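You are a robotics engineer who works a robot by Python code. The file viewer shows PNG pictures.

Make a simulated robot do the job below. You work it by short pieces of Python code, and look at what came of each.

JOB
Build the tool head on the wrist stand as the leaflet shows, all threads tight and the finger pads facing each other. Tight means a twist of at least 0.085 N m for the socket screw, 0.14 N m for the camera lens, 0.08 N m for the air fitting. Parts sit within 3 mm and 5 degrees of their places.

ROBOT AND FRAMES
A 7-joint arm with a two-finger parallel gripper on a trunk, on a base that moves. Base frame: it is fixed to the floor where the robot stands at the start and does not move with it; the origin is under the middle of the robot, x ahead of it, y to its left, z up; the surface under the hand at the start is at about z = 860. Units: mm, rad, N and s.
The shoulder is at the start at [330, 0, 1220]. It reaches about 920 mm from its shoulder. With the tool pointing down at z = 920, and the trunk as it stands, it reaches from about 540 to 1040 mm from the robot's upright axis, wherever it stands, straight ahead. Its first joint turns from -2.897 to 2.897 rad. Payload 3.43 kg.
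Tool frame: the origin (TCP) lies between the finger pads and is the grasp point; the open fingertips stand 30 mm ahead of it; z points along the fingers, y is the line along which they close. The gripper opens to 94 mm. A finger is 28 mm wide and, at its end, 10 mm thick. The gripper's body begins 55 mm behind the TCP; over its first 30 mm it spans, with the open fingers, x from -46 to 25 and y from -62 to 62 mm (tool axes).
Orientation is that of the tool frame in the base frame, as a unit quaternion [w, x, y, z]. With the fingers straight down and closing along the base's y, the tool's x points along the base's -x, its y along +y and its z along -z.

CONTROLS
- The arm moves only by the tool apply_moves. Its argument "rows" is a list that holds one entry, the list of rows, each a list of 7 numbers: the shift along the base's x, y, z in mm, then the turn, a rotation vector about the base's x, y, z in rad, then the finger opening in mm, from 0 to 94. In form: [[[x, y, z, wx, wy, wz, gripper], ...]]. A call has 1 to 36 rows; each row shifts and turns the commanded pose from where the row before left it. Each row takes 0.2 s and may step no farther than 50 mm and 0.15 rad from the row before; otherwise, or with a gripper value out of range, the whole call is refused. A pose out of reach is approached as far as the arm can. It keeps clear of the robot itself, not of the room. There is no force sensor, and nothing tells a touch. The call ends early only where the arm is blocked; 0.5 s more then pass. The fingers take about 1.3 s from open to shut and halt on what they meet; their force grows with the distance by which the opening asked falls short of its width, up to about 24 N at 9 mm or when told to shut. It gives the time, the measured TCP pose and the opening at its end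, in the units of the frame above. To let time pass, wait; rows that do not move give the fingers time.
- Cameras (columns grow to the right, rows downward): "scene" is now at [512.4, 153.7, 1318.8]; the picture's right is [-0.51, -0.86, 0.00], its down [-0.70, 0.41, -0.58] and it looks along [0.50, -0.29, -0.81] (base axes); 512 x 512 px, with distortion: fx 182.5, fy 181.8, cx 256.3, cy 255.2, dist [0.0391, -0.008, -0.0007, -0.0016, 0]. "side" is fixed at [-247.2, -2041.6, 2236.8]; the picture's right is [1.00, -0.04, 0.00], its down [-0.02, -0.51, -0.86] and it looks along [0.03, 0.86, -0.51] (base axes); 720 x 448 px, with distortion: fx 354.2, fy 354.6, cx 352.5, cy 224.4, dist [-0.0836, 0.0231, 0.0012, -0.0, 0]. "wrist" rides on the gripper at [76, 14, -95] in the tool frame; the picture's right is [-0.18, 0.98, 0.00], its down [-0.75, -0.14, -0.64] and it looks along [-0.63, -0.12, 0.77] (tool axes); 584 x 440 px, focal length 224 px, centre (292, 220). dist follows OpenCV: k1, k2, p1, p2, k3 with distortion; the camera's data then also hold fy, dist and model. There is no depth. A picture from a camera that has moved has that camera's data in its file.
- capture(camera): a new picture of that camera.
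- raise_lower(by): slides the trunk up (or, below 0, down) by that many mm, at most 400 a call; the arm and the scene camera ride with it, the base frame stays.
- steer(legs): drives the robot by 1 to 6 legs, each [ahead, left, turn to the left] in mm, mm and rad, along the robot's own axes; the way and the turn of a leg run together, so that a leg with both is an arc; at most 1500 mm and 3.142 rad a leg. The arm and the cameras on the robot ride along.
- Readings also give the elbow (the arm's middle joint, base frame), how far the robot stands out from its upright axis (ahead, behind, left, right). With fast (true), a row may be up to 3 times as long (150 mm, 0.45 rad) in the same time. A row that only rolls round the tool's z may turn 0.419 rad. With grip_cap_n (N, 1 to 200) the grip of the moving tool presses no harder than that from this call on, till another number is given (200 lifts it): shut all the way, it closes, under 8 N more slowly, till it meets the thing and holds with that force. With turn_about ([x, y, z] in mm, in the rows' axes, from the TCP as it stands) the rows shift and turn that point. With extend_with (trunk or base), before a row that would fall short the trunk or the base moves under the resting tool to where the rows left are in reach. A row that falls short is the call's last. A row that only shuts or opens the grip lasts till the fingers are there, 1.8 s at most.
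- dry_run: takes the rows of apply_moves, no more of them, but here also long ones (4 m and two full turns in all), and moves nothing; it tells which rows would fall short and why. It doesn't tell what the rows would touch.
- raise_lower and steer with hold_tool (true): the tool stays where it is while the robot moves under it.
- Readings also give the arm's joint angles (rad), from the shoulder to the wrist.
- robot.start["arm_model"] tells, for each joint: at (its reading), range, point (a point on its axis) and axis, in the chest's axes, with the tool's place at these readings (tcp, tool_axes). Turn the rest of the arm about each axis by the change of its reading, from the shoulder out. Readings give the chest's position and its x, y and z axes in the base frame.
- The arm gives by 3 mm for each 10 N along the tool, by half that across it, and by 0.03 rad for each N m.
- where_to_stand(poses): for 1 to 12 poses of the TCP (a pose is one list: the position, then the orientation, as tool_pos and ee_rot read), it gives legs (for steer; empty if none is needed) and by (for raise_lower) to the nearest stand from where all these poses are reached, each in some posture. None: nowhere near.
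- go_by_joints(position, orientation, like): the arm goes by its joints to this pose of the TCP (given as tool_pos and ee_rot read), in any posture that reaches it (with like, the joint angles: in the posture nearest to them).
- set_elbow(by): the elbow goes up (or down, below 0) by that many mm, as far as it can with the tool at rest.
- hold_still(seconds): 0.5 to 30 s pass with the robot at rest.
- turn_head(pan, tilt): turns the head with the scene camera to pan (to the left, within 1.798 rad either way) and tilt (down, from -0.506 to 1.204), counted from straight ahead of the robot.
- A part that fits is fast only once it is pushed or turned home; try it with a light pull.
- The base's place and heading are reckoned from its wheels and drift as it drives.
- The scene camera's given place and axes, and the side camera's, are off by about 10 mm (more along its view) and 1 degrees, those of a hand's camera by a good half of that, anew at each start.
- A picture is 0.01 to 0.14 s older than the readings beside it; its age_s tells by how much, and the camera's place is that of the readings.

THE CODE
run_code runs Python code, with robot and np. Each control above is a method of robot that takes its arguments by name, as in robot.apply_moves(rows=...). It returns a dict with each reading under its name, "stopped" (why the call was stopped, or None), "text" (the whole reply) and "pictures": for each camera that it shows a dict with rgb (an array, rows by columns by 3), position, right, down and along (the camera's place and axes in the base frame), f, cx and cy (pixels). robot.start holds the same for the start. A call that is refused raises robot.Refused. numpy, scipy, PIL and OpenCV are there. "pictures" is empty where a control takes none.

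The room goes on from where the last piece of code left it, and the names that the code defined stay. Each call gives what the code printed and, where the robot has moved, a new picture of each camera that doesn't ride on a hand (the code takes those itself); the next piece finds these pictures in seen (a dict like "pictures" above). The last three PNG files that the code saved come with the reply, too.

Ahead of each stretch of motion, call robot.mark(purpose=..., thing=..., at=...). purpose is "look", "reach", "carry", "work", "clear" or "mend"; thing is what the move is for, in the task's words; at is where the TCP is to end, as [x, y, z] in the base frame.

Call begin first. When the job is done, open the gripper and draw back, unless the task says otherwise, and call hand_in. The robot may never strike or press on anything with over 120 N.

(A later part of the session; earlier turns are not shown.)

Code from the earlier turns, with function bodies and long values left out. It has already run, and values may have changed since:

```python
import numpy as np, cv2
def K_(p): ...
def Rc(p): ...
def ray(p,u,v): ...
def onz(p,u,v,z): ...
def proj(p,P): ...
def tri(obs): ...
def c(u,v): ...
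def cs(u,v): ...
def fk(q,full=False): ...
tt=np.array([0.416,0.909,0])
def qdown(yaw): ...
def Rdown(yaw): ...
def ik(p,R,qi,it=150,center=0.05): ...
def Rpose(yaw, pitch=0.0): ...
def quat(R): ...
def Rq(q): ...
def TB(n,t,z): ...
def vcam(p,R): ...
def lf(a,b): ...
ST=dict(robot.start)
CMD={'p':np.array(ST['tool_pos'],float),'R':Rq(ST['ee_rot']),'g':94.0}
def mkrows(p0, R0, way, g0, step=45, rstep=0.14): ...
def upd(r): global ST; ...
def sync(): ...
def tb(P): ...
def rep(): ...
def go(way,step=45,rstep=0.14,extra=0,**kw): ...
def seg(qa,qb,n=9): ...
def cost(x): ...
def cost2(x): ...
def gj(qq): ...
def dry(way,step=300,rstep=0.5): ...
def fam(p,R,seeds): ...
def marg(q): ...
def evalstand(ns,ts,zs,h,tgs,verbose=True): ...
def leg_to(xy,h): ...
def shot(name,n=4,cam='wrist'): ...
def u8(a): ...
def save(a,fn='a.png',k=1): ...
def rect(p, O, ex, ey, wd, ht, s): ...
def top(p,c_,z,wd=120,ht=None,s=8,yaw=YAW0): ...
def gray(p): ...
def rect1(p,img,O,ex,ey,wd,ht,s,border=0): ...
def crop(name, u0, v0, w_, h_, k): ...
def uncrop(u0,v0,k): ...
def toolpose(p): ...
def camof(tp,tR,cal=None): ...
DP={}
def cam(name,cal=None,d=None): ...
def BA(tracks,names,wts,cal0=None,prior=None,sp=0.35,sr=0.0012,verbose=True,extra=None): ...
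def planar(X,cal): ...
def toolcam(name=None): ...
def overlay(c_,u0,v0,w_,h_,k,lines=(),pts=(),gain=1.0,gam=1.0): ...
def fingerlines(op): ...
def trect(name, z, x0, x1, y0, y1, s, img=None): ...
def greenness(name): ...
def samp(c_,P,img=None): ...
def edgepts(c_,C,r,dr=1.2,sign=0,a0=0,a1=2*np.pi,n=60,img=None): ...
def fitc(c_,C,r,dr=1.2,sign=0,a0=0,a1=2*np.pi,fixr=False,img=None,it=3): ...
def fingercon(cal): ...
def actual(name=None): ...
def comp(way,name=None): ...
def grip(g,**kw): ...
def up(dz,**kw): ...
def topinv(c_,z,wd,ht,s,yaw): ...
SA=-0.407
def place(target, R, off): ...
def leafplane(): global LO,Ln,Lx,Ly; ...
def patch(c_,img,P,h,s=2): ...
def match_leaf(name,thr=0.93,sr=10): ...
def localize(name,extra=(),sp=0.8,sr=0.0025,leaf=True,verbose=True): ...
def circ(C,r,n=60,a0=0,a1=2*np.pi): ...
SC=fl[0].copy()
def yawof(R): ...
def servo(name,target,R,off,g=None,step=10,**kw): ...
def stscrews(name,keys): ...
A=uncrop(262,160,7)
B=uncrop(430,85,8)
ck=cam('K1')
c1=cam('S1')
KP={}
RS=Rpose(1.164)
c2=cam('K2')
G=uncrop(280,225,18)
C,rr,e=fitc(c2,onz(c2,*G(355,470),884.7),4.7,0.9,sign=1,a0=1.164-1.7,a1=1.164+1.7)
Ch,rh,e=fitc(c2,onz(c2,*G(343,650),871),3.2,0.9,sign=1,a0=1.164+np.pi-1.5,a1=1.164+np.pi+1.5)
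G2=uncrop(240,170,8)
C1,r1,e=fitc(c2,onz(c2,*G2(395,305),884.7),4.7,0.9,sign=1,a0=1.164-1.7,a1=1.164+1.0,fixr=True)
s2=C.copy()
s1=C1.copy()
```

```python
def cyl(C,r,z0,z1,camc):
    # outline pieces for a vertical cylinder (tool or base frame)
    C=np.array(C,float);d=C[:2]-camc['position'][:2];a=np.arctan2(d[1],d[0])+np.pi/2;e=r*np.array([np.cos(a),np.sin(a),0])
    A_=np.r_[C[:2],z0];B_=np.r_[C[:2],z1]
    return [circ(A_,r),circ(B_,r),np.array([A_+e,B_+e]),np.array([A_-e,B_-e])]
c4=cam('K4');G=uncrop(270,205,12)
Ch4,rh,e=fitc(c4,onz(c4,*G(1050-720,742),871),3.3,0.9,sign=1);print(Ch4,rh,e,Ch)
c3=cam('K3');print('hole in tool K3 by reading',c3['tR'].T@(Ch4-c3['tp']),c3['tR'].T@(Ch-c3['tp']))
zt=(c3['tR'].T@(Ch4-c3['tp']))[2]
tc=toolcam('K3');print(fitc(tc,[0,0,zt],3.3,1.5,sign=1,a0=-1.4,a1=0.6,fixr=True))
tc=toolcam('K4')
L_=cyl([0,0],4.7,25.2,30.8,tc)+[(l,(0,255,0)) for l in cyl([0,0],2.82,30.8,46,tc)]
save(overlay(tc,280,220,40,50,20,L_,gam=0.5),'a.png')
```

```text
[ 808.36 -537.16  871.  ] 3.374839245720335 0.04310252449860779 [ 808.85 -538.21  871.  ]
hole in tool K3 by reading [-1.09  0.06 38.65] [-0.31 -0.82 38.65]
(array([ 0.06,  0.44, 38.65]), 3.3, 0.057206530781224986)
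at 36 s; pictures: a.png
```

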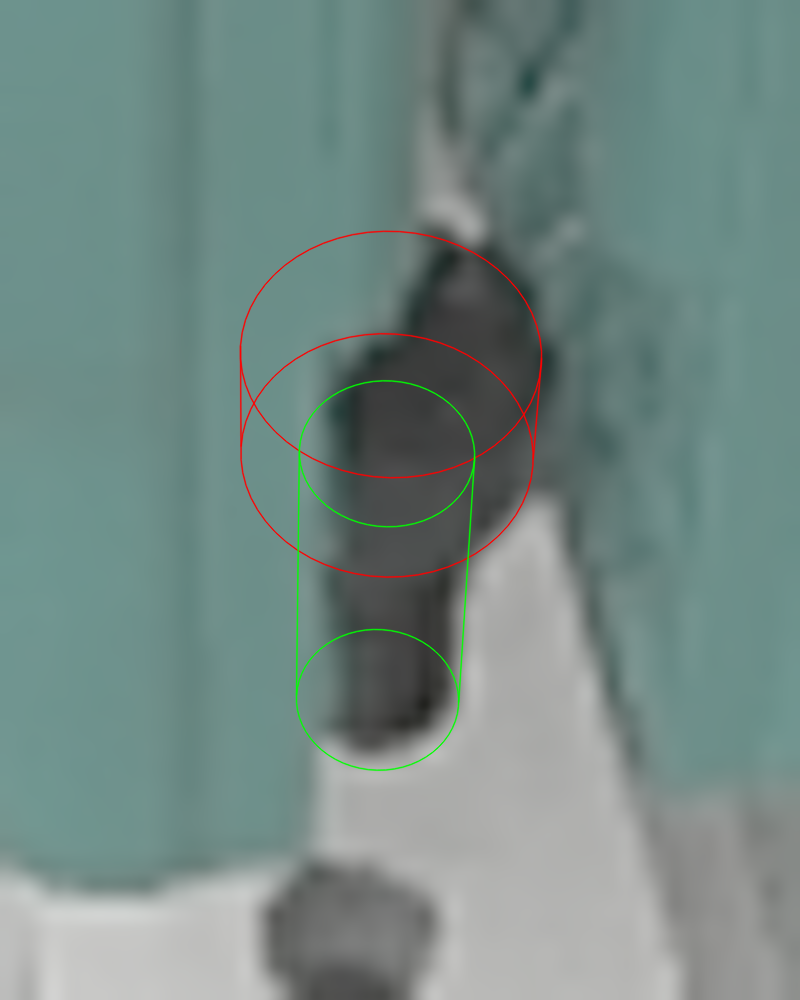

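```python
cp=cam('P4');ZP=945.5
un=np.array([np.cos(SA),np.sin(SA),0]);ut=np.array([-np.sin(SA),np.cos(SA),0])
def PL(a,b,z=0): return PC+un*a+ut*b+[0,0,z]   # plate frame: a to the back, b to the left
PC=np.r_[SC[:2],ZP];HS=[]
for a_,b_,r_ in [(0,0,10.45),(18.85,0,3.6),(-18.85,0,3.6),(0,-20.9,3.6)]:
    C,rr,e=fitc(cp,PL(a_,b_),r_,1.3,sign=1);print(C,rr,e);HS.append(C)
print(np.linalg.norm(HS[1]-HS[2]),np.arctan2(*(HS[1]-HS[2])[1::-1]))
save(top(cp,PC,ZP,80,240,5,yaw=SA+np.pi/2),'b.png')
offS=np.array([0,0.1,45.0]);HB=HS[1].copy();HF=HS[2].copy()
robot.mark(purpose='carry',thing='socket screw',at=place(HB,RS,offS).tolist())
go([(TB(945,-153,1000),RS,0),(TB(915,-120,1045),RS,0),(TB(830,130,1040),RS,0),(place(HB+[0,0,22],RS,offS),RS,0),(place(HB+[0,0,9],RS,offS)-[0.5,0,0],RS,0,13)],extra=2)
shot('A1');localize('A1',stscrews('A1',['sFR']));cp=cam('A1')
print('tip',cp['tp']+cp['tR']@offS,HB)
save(overlay(cp,240,205,120,100,10,[circ(HB,3.6),circ(HF,3.6),circ(HS[0],10.45),circ(HS[3],3.6)],gam=0.8),'a.png')
```

```text
[ 808.55 -131.08  945.5 ] 10.37143585273073 0.09117219540552442
[ 826.   -138.58  945.5 ] 3.4749626464916665 0.04992732130801736
[ 791.2  -123.48  945.5 ] 3.597758471846923 0.05538714468790104
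[ 800.25 -150.23  945.5 ] 3.5307300940854787 0.050540496041127494
37.9293149910383 -0.40947531506985413
t 39.6 tcp [ 826.8 -138.9 1000.6] err [ 1.21 -0.28  1.1 ] rerr(mrad) [-3.3   5.01 -6.3 ] open 9.1 q [-1.6  -0.82  1.42  2.07  0.84 -1.81 -0.35] stopped None
A1 n 51 d [ 0.07 -0.4   0.11  0.35 -0.49  2.81] sd [0.1  0.1  0.13] med 0.07 extra [0.01]
tip [ 827.37 -139.01  954.75] [ 826.   -138.58  945.5 ]
at 40 s; pictures: scene, side, b.png, a.png
```

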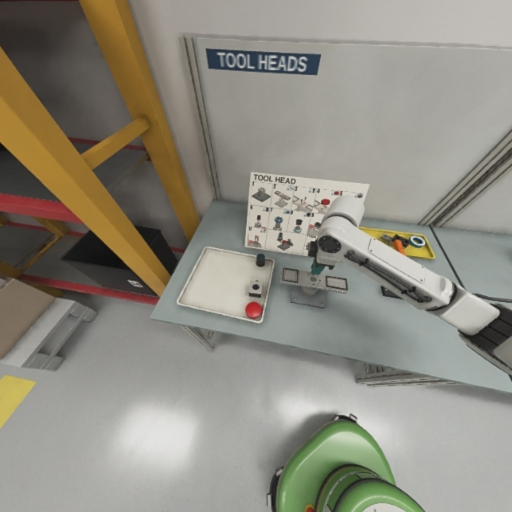

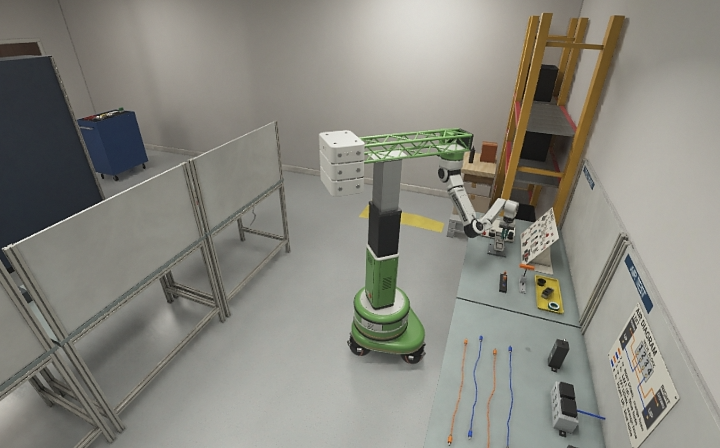

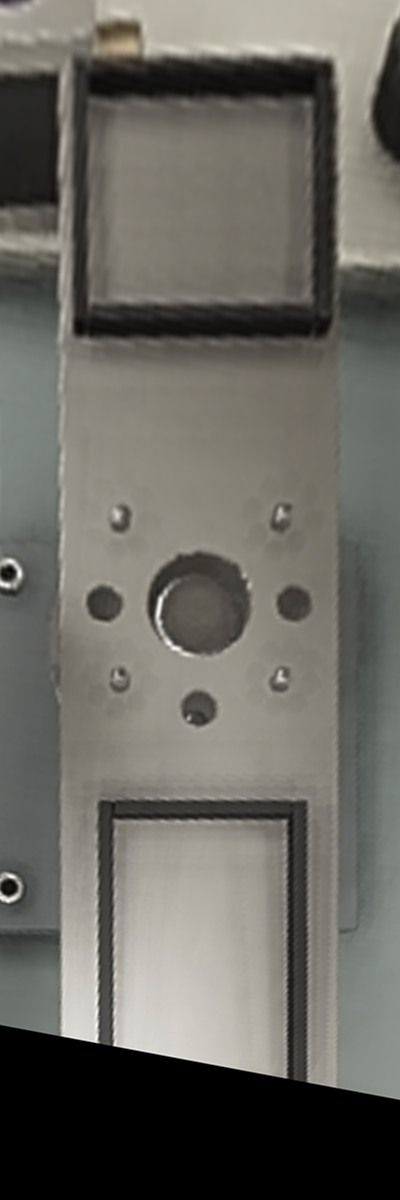

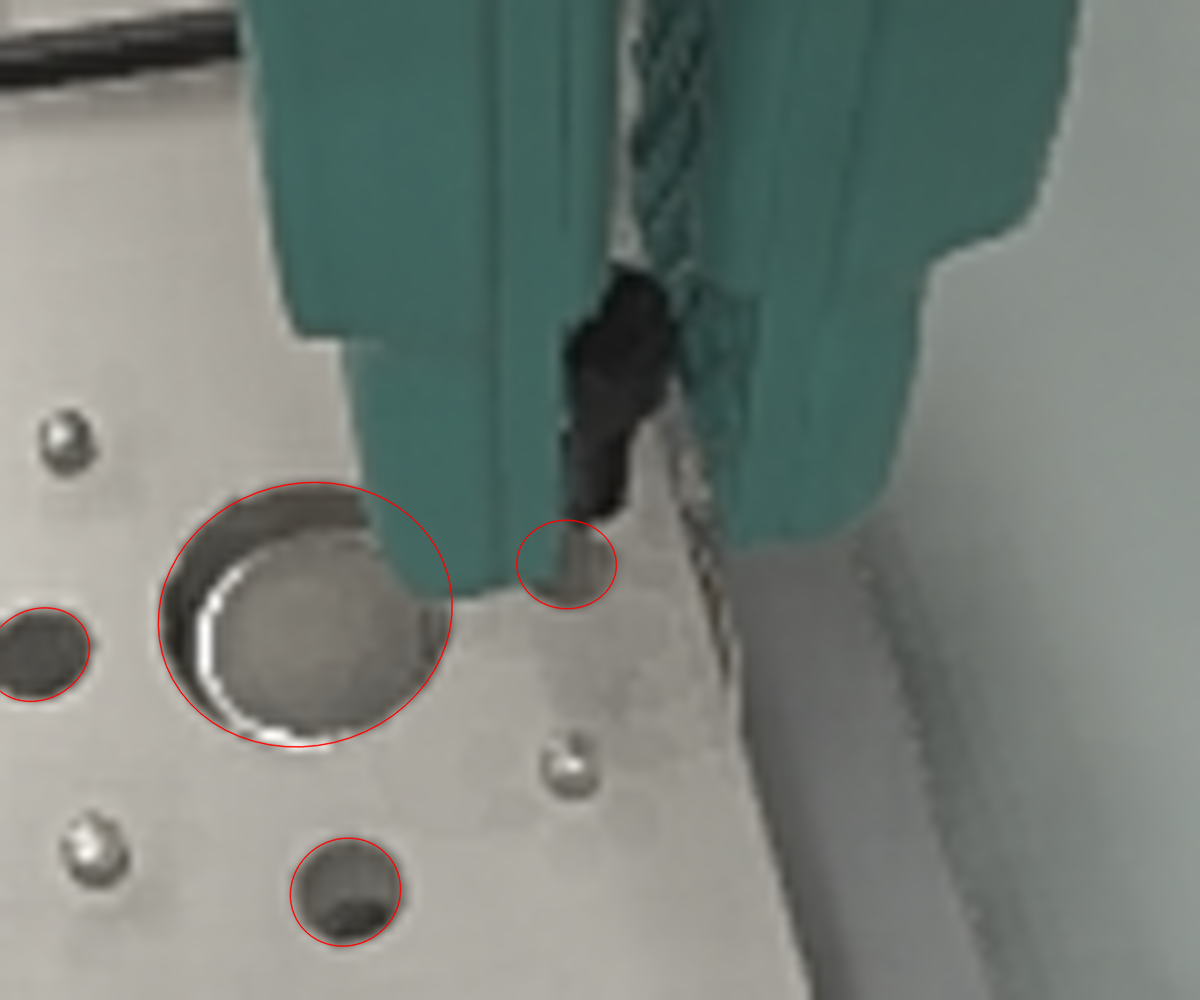

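```python
def look(name,prev=None,keys=('sFR',)):
    shot(name)
    if prev: DP[name]=DP[prev].copy()
    localize(name,stscrews(name,keys));return cam(name)
def tipof(name,off): c_=cam(name);return c_['tp']+c_['tR']@np.array(off,float)
servo('A1',HB+[0,0,2],RS,offS,step=4,extra=2);cp=look('A2','A1');d=tipof('A2',offS)-HB;print('off',d)
if np.hypot(d[0],d[1])<0.9:
    servo('A2',HB+[0,0,-8.5],RS,offS,step=3,extra=2);cp=look('A3','A2');print('off',tipof('A3',offS)-HB)
save(overlay(cp,240,205,120,100,10,[circ(HB,3.6),circ(HF,3.6),circ(HS[0],10.45),circ(HS[3],3.6)],gam=0.8),'a.png')
```

```text
t 40.5 tcp [ 826.4 -137.9  994.3] err [2.35 0.39 2.05] rerr(mrad) [4.2  5.43 3.56] open 9.1 q [-1.59 -0.81  1.41  2.06  0.83 -1.79 -0.37] stopped None
A2 n 50 d [-0.28 -0.93 -0.64 -1.58  0.83  1.29] sd [0.09 0.1  0.13] med 0.07 extra [0.04]
off [0.31 0.01 2.63]
t 42.0 tcp [ 825.3 -137.9  981.5] err [1.62 0.13 0.38] rerr(mrad) [-1.11  1.84 -1.89] open 9.1 q [-1.58 -0.8   1.38  2.05  0.8  -1.77 -0.37] stopped None
A3 n 45 d [-0.65 -0.87 -0.43  0.93 -0.97  2.61] sd [0.09 0.09 0.13] med 0.07 extra [0.01]
off [-0.19 -0.34 -9.41]
at 42 s; pictures: scene, side, a.png
```

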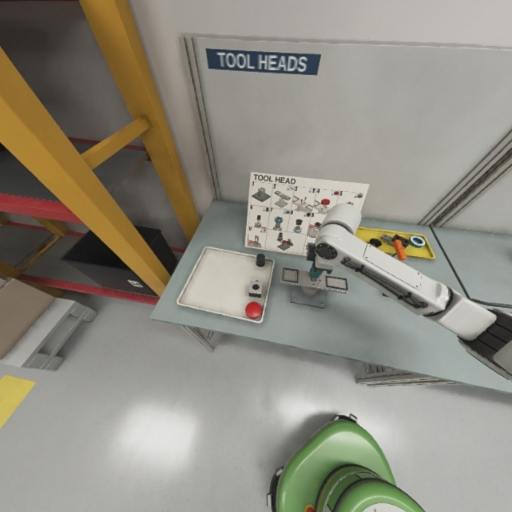

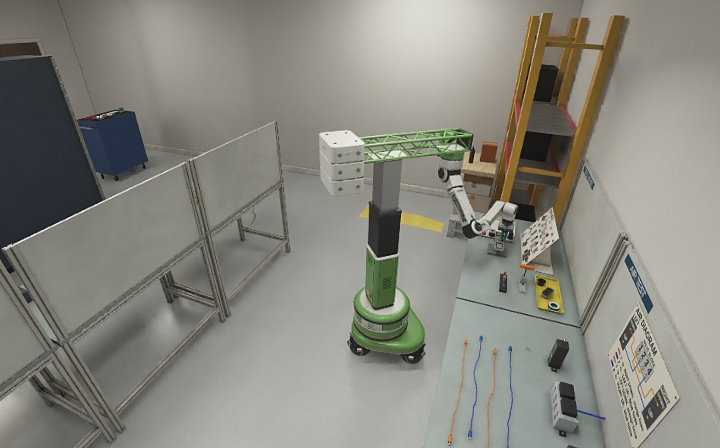

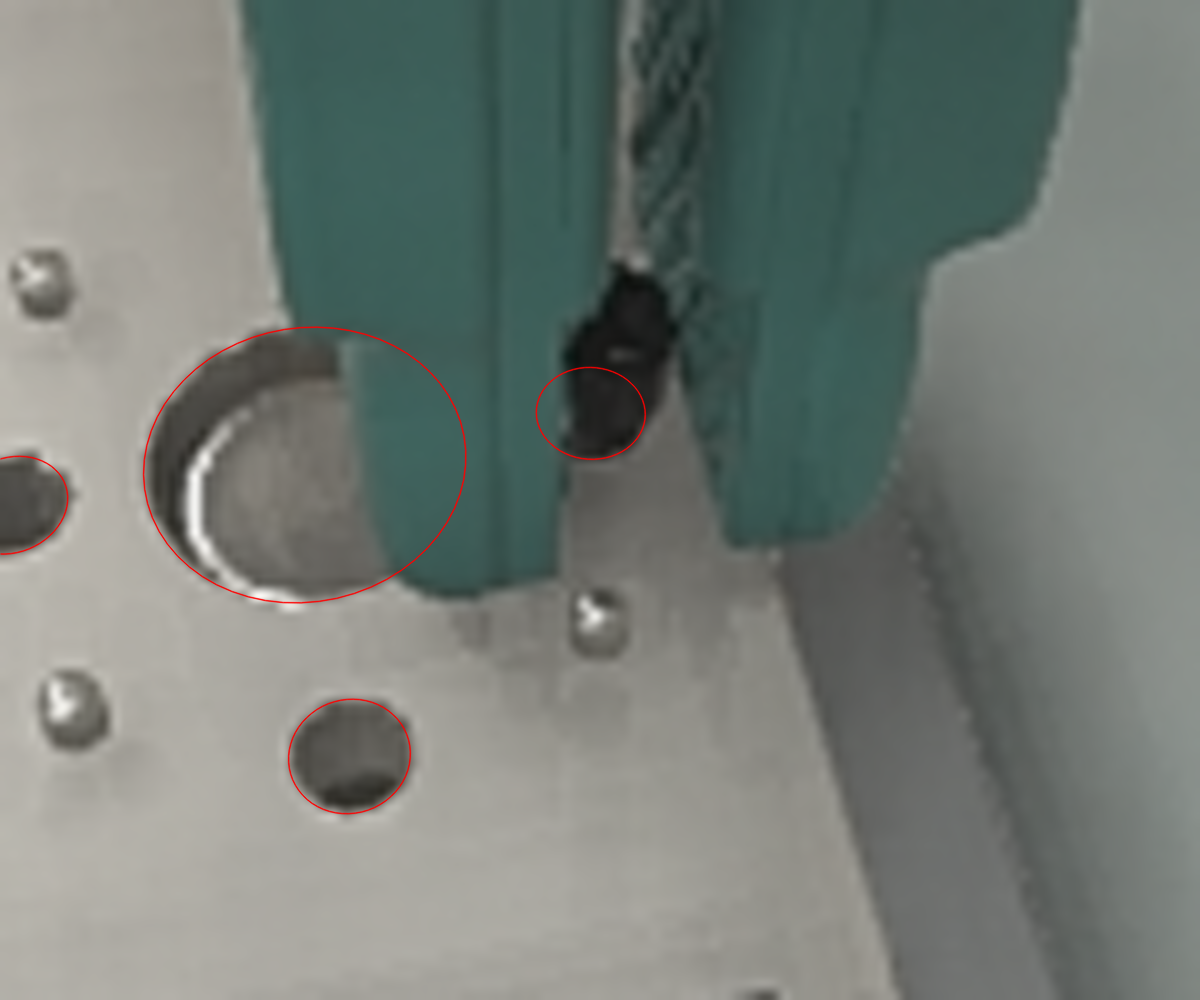

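```python
servo('A3',HB+[0,0,-11.8],RS,offS,step=3,extra=2);cp=look('A4','A3');print('off',tipof('A4',offS)-HB)
robot.mark(purpose='clear',thing='socket screw',at=(HB+[0,0,65]).tolist())
grip(24);shot('A5');up(22,step=22,extra=2);cp=look('A6','A4')
save(np.hstack([crop('A4',270,205,60,75,12),crop('A5',270,205,60,75,12)]),'b.png')
save(overlay(cp,275,235,45,50,20,[circ(HB,3.6)]+[(l,(0,255,0)) for l in cyl(HB,4.7,ZP+2.5,ZP+8.1,cp)],gam=0.55),'a.png')
```

```text
t 42.7 tcp [ 826.8 -137.6  979.3] err [2.7  0.28 0.57] rerr(mrad) [-3.57  5.2  -1.55] open 9.1 q [-1.59 -0.8   1.38  2.04  0.8  -1.77 -0.37] stopped None
A4 n 43 d [-0.48 -0.79  0.14 -0.27 -1.24 -0.11] sd [0.1  0.1  0.14] med 0.08 extra [0.04]
off [ -0.04   0.03 -11.73]
t 43.5 tcp [ 827.  -137.8  978.9] err [2.9  0.08 0.17] rerr(mrad) [-3.57  5.19 -4.32] open 24.0 q [-1.59 -0.8   1.38  2.04  0.8  -1.76 -0.37] stopped None
t 44.3 tcp [ 825.8 -137.9 1001. ] err [ 1.7  -0.02  0.27] rerr(mrad) [-3.57  5.19 -4.32] open 24.0 q [-1.6  -0.82  1.42  2.08  0.84 -1.81 -0.35] stopped None
A6 n 52 d [-0.59 -0.39  0.27 -0.56 -0.14  2.18] sd [0.1  0.1  0.13] med 0.07 extra [0.04]
at 44 s; pictures: scene, side, b.png, a.png
```

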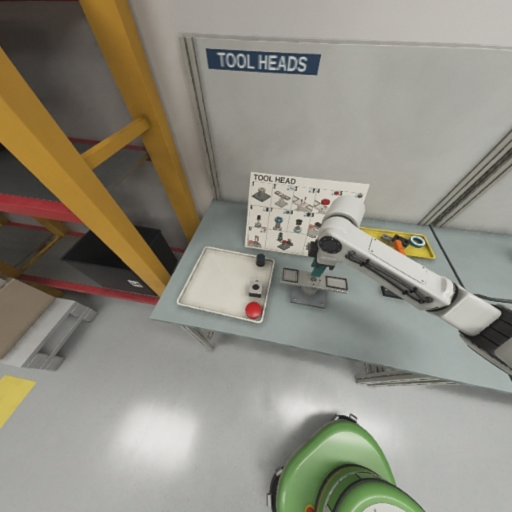

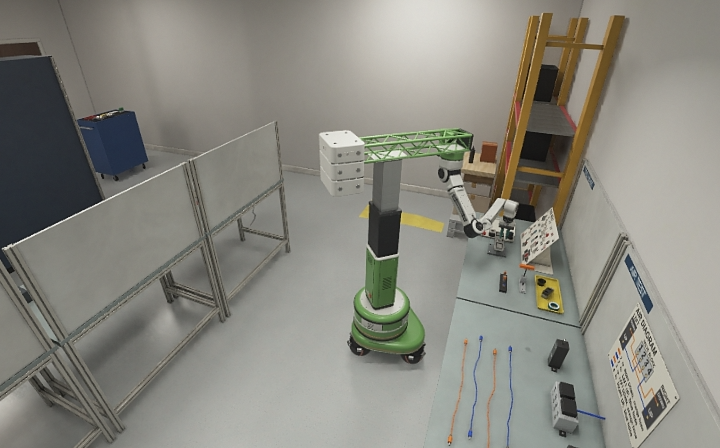

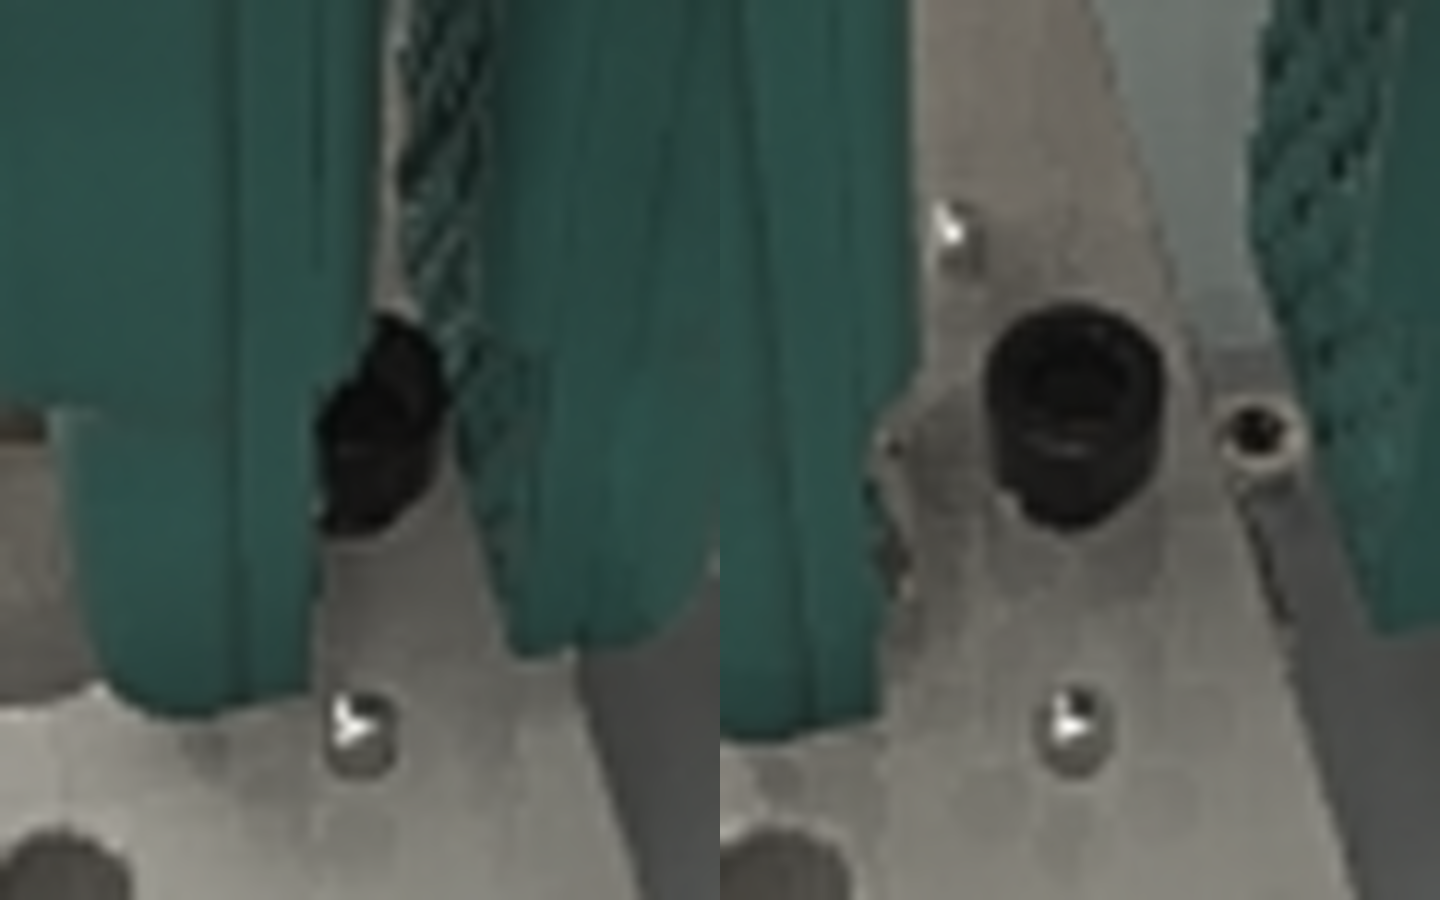

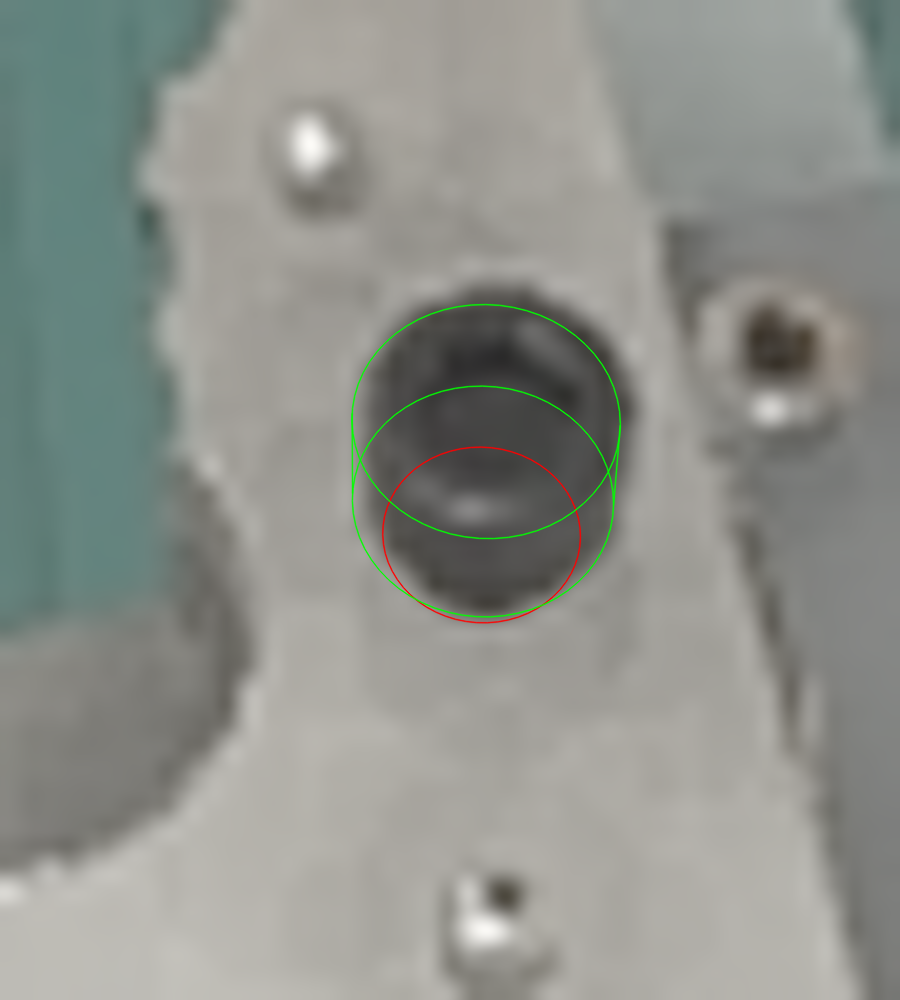

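```python
RL=Rpose(1.164,0.22);offH=np.array([0,0,24.3])
robot.mark(purpose='reach',thing='socket screw',at=place(s1,RL,offH).tolist())
go([(TB(830,130,1040),RS,24),(TB(915,-120,1045),Rpose(1.164,0.1),24),(place(s1+[0,0,95],RL,offH)-tt*12,RL,24),(place(s1+[0,0,17],RL,offH)-[1,0,0],RL,24,30)],extra=2);shot('K5')
c5=cam('K5');C1,r1,e=fitc(c5,s1,4.7,2.0,sign=1,a0=1.164-1.7,a1=1.164+1.7);print(C1,r1,e,s1)
print(fitc(c5,np.r_[C1[:2],871],3.35,1.2,sign=1,a0=1.164+np.pi-1.3,a1=1.164+np.pi+1.3,fixr=True))
save(overlay(c5,250,190,110,130,8,[circ(C1,4.7)],gam=0.7),'a.png')
```

```text
t 47.7 tcp [ 823.5 -507.2  926. ] err [ 1.59 -0.88  0.59] rerr(mrad) [3.56 3.94 1.96] open 24.0 q [-1.55 -0.96  1.84  1.    1.14 -1.44 -1.53] stopped None
[ 824.36 -499.89  884.7 ] 4.649556066727523 0.05133451501327757 [ 825.   -501.45  884.7 ]
(array([ 824.07, -500.23,  871.  ]), 3.35, 0.0744230937114459)
at 48 s; pictures: scene, side, a.png
```

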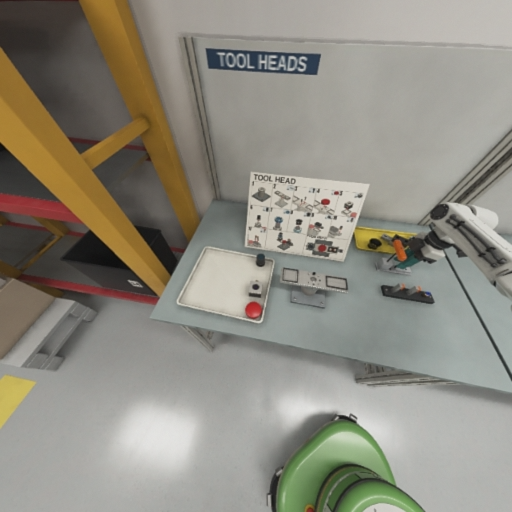

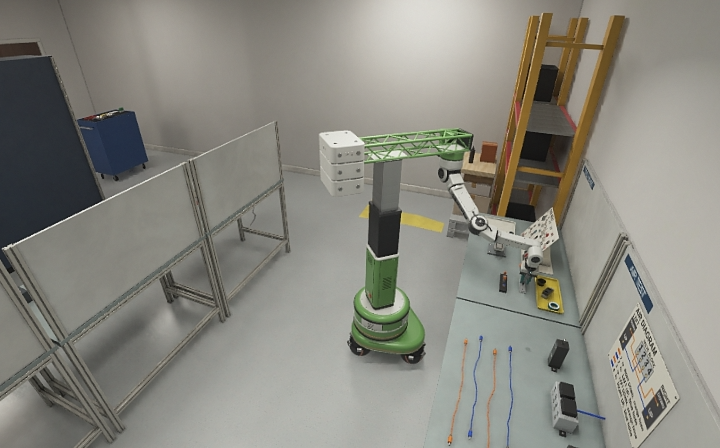

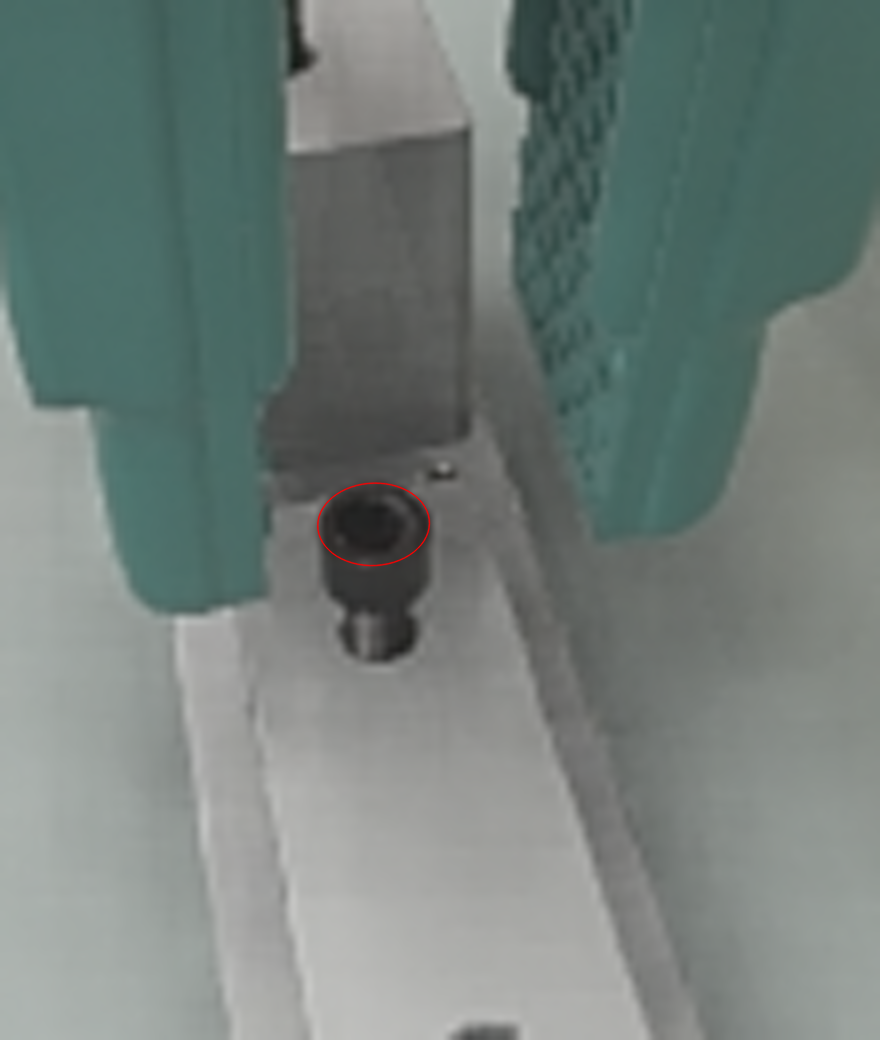

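```python
s1=C1.copy()
go(comp([(place(s1,RL,[0,0,25.0]),RL,22)],'K5'),step=9,extra=2)
grip(0);shot('K6')
robot.mark(purpose='carry',thing='socket screw',at=(HF+[0,0,35]).tolist())
up(22,step=11,extra=2);shot('K7')
c6=cam('K6');Ch6,rh,e=fitc(c6,np.r_[s1[:2],871],3.35,1.5,sign=1,a0=1.164+np.pi-1.0,a1=1.164+np.pi+1.2,fixr=True);print(Ch6,e)
c7=cam('K7');print(fitc(c7,np.r_[s1[:2],871],3.35,1.5,sign=1))
top_t=c6['tR'].T@(np.r_[Ch6[:2],884.7]-c6['tp']);ax_t=c6['tR'].T@np.array([0,0,-1.]);print(top_t,ax_t)
top_t[1]=0.1
def held_overlay(name,top_t,ax_t,parts,box,k,gam=0.5):
    c_=cam(name);T=c_['tp']+c_['tR']@top_t;L_=[]
    for (r_,a_,b_),col in zip(parts,[(255,0,0),(0,255,0),(0,128,255)]):
        L_+=[(l,col) for l in cyl(T,r_,T[2]-a_,T[2]-b_,c_)]
    return overlay(c_,*box,k,L_,gam=gam)
save(np.hstack([held_overlay(n,top_t,ax_t,[(4.7,0,5.64),(2.82,5.64,19.8)],(280,220,40,55),18) for n in ('K6','K7')]),'a.png')
```

```text
t 49.0 tcp [ 822.8 -504.8  909.7] err [ 2.57 -0.63  1.27] rerr(mrad) [-2.89  7.21  1.67] open 22.2 q [-1.55 -0.94  1.83  0.97  1.13 -1.4  -1.54] stopped None
t 49.8 tcp [ 822.9 -504.8  909.3] err [ 2.67 -0.63  0.87] rerr(mrad) [-2.89  7.21  1.67] open 9.1 q [-1.56 -0.94  1.83  0.97  1.13 -1.4  -1.54] stopped None
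t 50.7 tcp [ 822.9 -504.1  931. ] err [2.67 0.07 0.57] rerr(mrad) [-1.22  8.3   1.85] open 9.1 q [-1.53 -0.94  1.86  1.05  1.1  -1.46 -1.51] stopped None
[ 825.37 -499.6   871.  ] 0.05885898869789287
(array([ 824.23, -501.44,  871.  ]), np.float64(3.147120524010728), 0.07411777199171024)
[-0.24 -0.29 25.12] [0.21 0.   0.98]
at 51 s; pictures: scene, side, a.png
```

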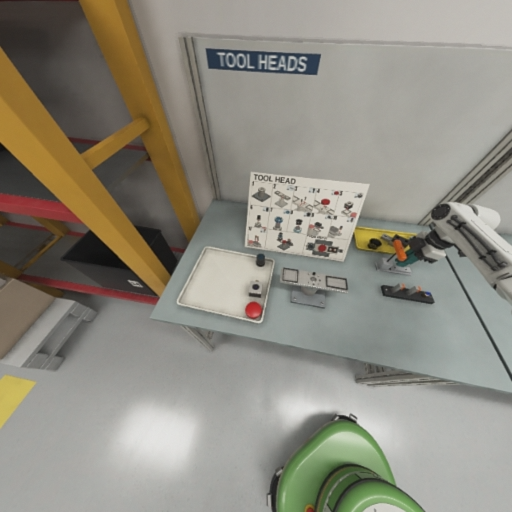

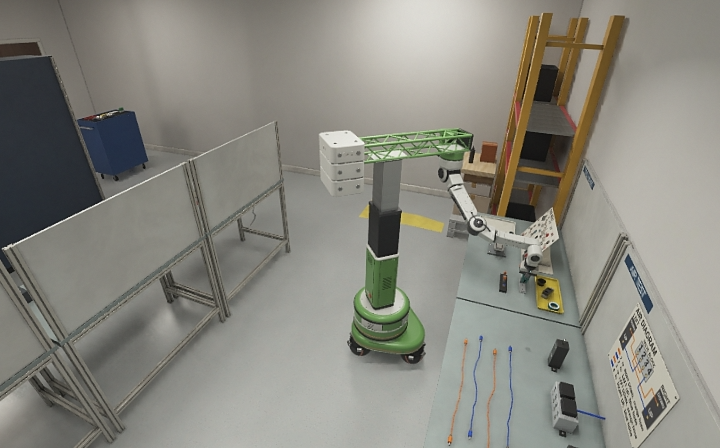

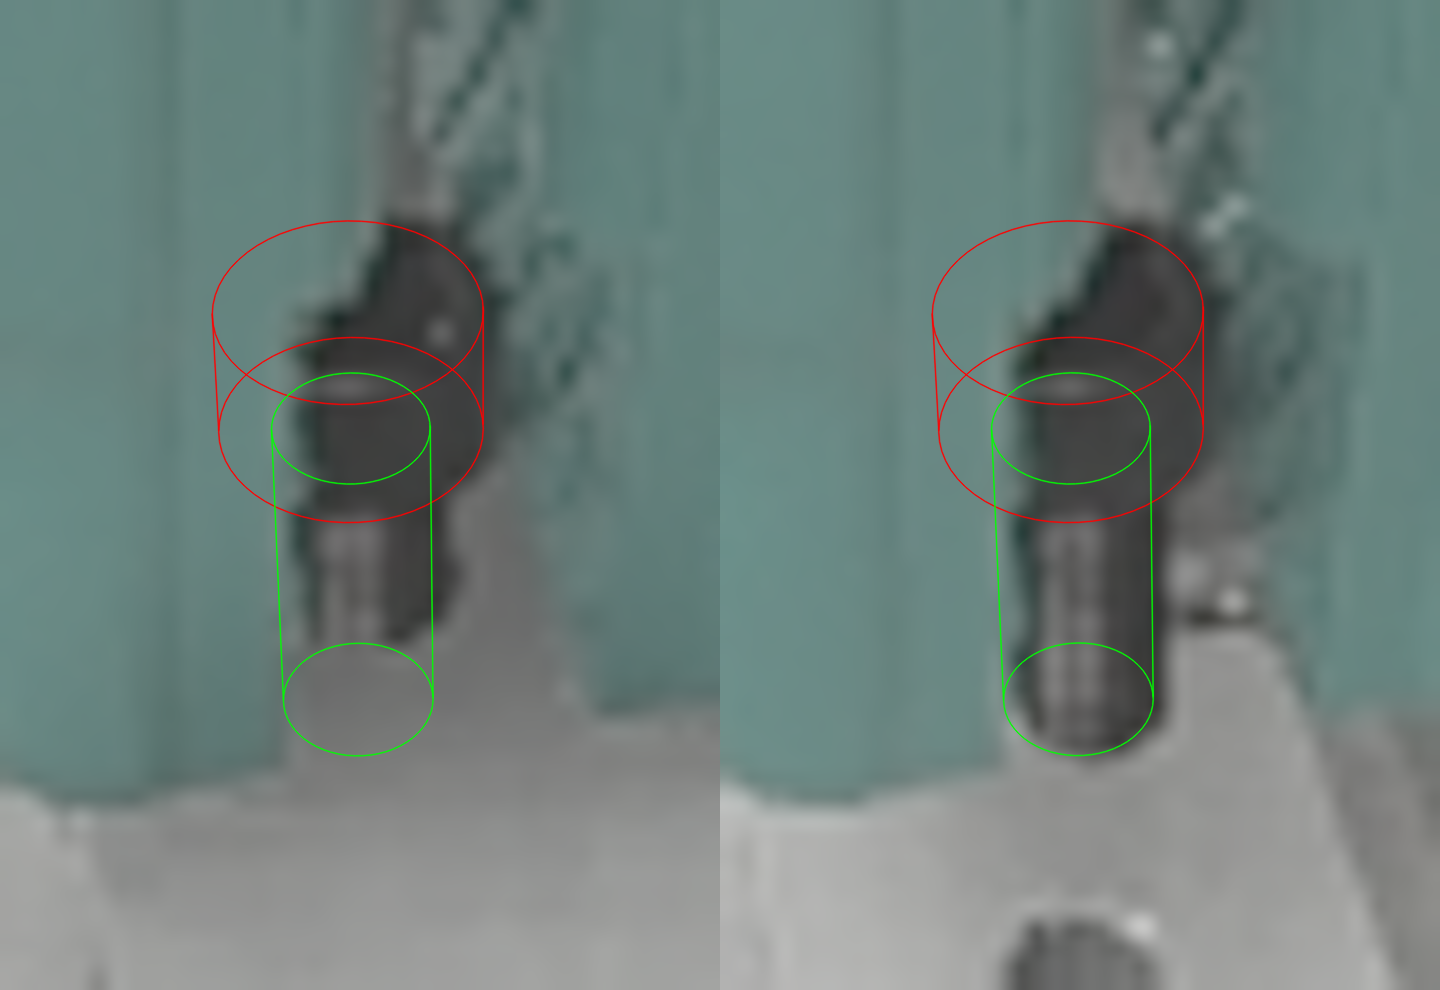

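```python
offS2=top_t+20.2*ax_t;offS2[1]=-0.25;print(offS2)
robot.mark(purpose='carry',thing='socket screw',at=place(HF+[0,0,-10],RL,offS2).tolist())
go([(TB(948,-130,1000),RL,0),(TB(915,-110,1047),RL,0),(TB(810,130,1040),RL,0),(place(HF+[0,0,22],RL,offS2),RL,0),(place(HF+[0,0,9],RL,offS2)-[1.5,-0.5,0],RL,0,13)],extra=2)
cp=look('B1','A1');print('off',tipof('B1',offS2)-HF)
servo('B1',HF+[0,0,1.5],RL,offS2,step=4,extra=2);cp=look('B2','B1');d=tipof('B2',offS2)-HF;print('off',d)
save(overlay(cp,240,205,120,100,10,[circ(HB,3.6),circ(HF,3.6),circ(HS[0],10.45),circ(HS[3],3.6)],gam=0.8),'a.png')
```

```text
[ 4.08 -0.25 44.85]
t 54.3 tcp [ 787.9 -129.1  998.9] err [ 0.72 -0.88 -0.26] rerr(mrad) [ 0.83 -2.36 -1.59] open 9.1 q [-1.33 -0.76  1.3   2.23  0.87 -1.67 -0.43] stopped None
B1 n 57 d [-0.15 -0.68  0.19 -1.22 -0.15  0.36] sd [0.1  0.11 0.19] med 0.1 extra [0.25]
off [-0.6  -0.64  9.12]
t 55.2 tcp [ 790.3 -127.2  991.6] err [2.51 0.29 0.05] rerr(mrad) [ 2.68 -2.86 -0.98] open 9.1 q [-1.33 -0.75  1.29  2.21  0.85 -1.66 -0.44] stopped None
B2 n 55 d [-1.19 -1.6  -0.11 -1.01 -0.1   2.17] sd [0.09 0.1  0.18] med 0.07 extra [0.02]
off [ 0.41 -0.27  1.62]
at 55 s; pictures: scene, side, a.png
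```

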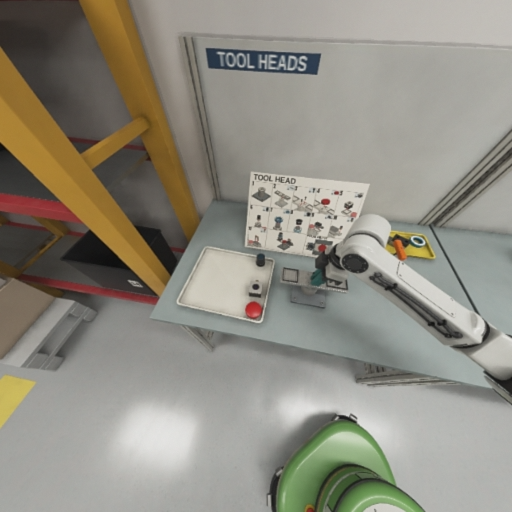

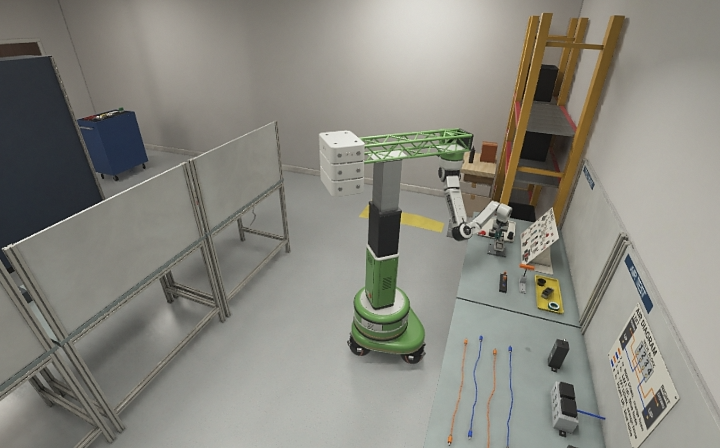

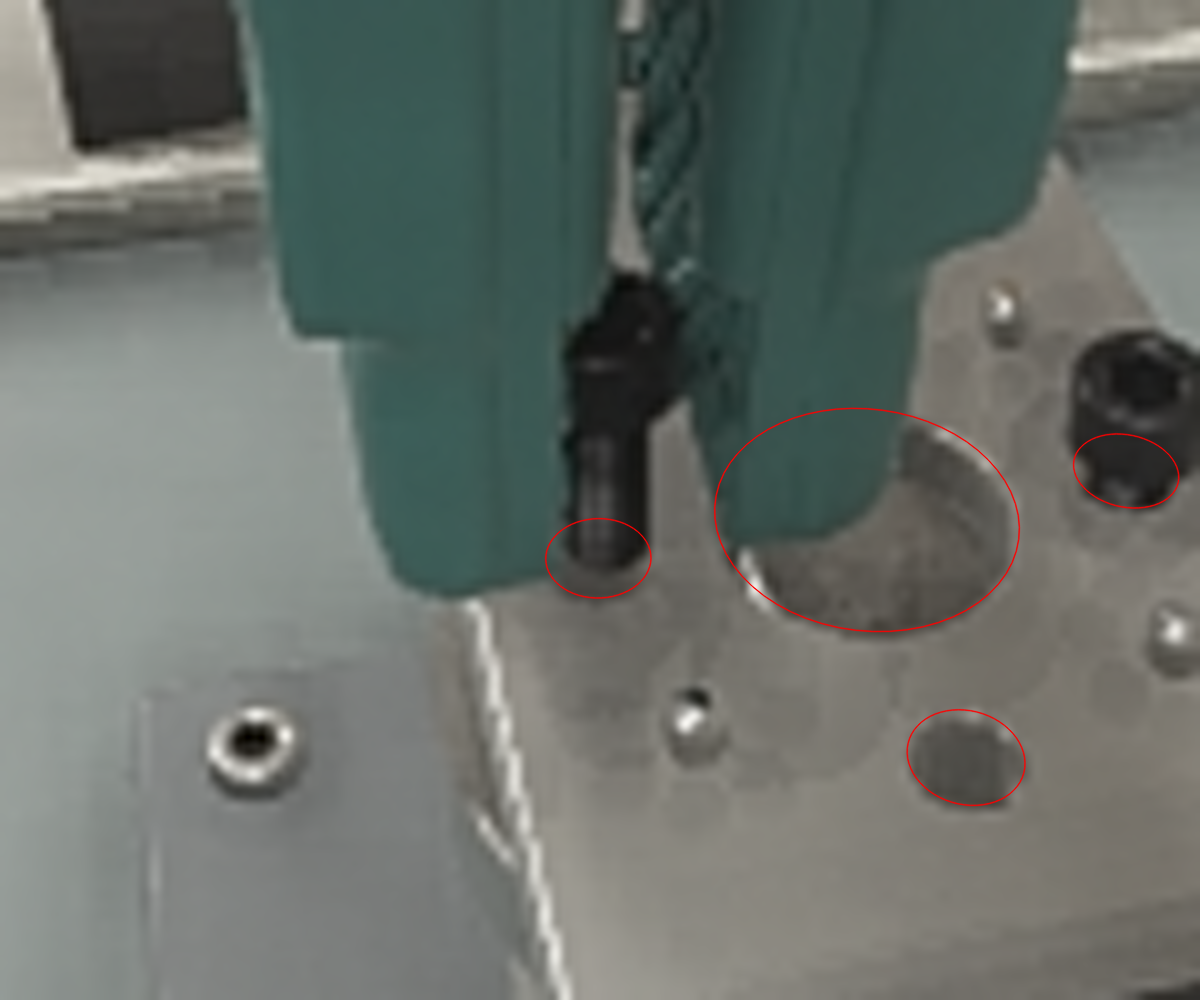

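```python
servo('B2',HF+[0,0,-10.3],RL,offS2,step=3,extra=2);cp=look('B3','B2');d=tipof('B3',offS2)-HF;print('off',d)
im=crop('B3',270,205,60,75,12)
if d[2]<-8:
    robot.mark(purpose='clear',thing='socket screw',at=(HF+[0,0,65]).tolist())
    grip(24);go([(CMD['p']+[0,0,12],None,None),(CMD['p']+un*17-ut*18+[0,0,30],RS,50)],step=22,extra=2);cp=look('B4','A6')
    save(overlay(cp,240,235,120,80,12,[(l,(0,255,0)) for H in (HB,HF) for l in cyl(H,4.7,ZP+3.2,ZP+8.8,cp)],gam=0.55),'a.png')
save(im,'b.png')
```

```text
t 56.5 tcp [ 788.4 -126.9  986.1] err [0.89 0.25 6.45] rerr(mrad) [ 3.14 -4.06  0.24] open 9.2 q [-1.33 -0.75  1.27  2.2   0.84 -1.64 -0.45] stopped None
B3 n 51 d [-0.35 -0.82 -0.7  -0.68 -0.97 -0.04] sd [0.08 0.1  0.18] med 0.06 extra [0.05]
off [ 0.07  0.37 -5.23]
at 57 s; pictures: scene, side, b.png
```

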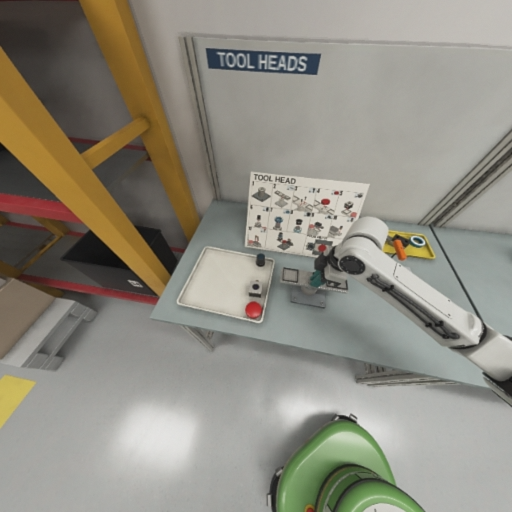

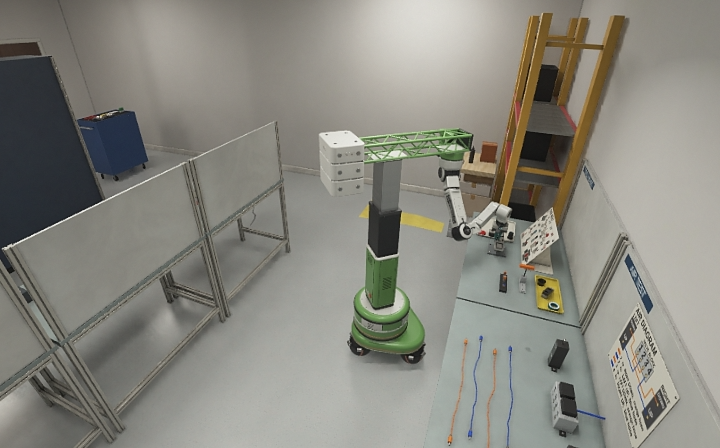

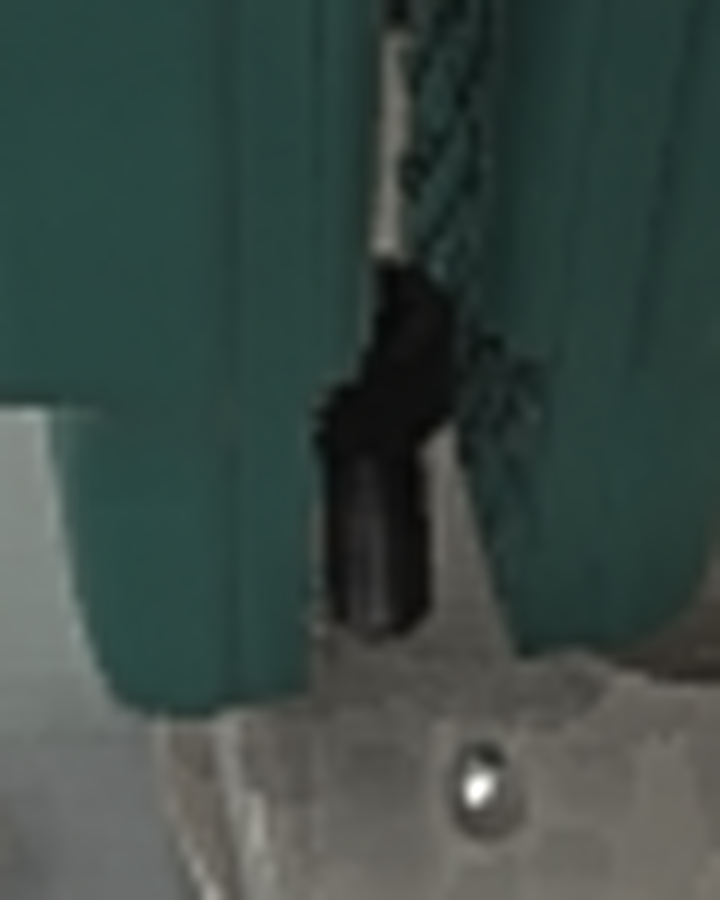

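```python
robot.mark(purpose='mend',thing='socket screw',at=(np.array(ST['tool_pos'])+[0,0,3]).tolist())
up(9,step=5,extra=2);cp=look('B5','B2');print(tipof('B5',offS2)-HF)
def ov2(name,sl,dx=0,dy=-0.25):
    c_=cam(name);t_=top_t-ax_t*sl+[dx,0,0];t_[1]=dy;T=c_['tp']+c_['tR']@t_
    L_=[(l,(255,0,0)) for l in cyl(T,4.7,T[2],T[2]-5.64,c_)]+[(l,(0,255,0)) for l in cyl(T,2.82,T[2]-5.64,T[2]-20.2,c_)]+[(circ(HF,3.6),(255,255,0))]
    return overlay(c_,283,220,32,55,15,L_,gam=0.55)
save(np.hstack([ov2('B2',0),ov2('B3',4.6),ov2('B5',4.6)]),'a.png')
for n in ('A6','B1','B2','B5'):
    c_=cam(n);print(n,[fitc(c_,HS[k],r_,0.9,sign=1)[0]-HS[k] for k,r_ in ((3,3.55),(2,3.55))])
```

```text
t 57.4 tcp [ 790.9 -127.   988.4] err [ 3.39  0.15 -0.25] rerr(mrad) [-0.83  5.22  2.68] open 9.1 q [-1.34 -0.75  1.28  2.2   0.85 -1.66 -0.44] stopped None
B5 n 53 d [-2.16 -1.57 -0.62 -2.   -1.08  2.31] sd [0.08 0.1  0.18] med 0.05 extra [0.03]
[-0.04 -0.16 -2.1 ]
A6 [array([0.24, 0.  , 0.  ]), array([ 0.22, -0.04,  0.  ])]
B1 [array([-0.28, -0.1 ,  0.  ]), array([-0.24, -0.25,  0.  ])]
B2 [array([-0.48, -0.42,  0.  ]), array([-0.21, -0.27,  0.  ])]
B5 [array([-0.46, -0.37,  0.  ]), array([0.02, 0.15, 0.  ])]
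at 57 s; pictures: scene, side, a.png
```

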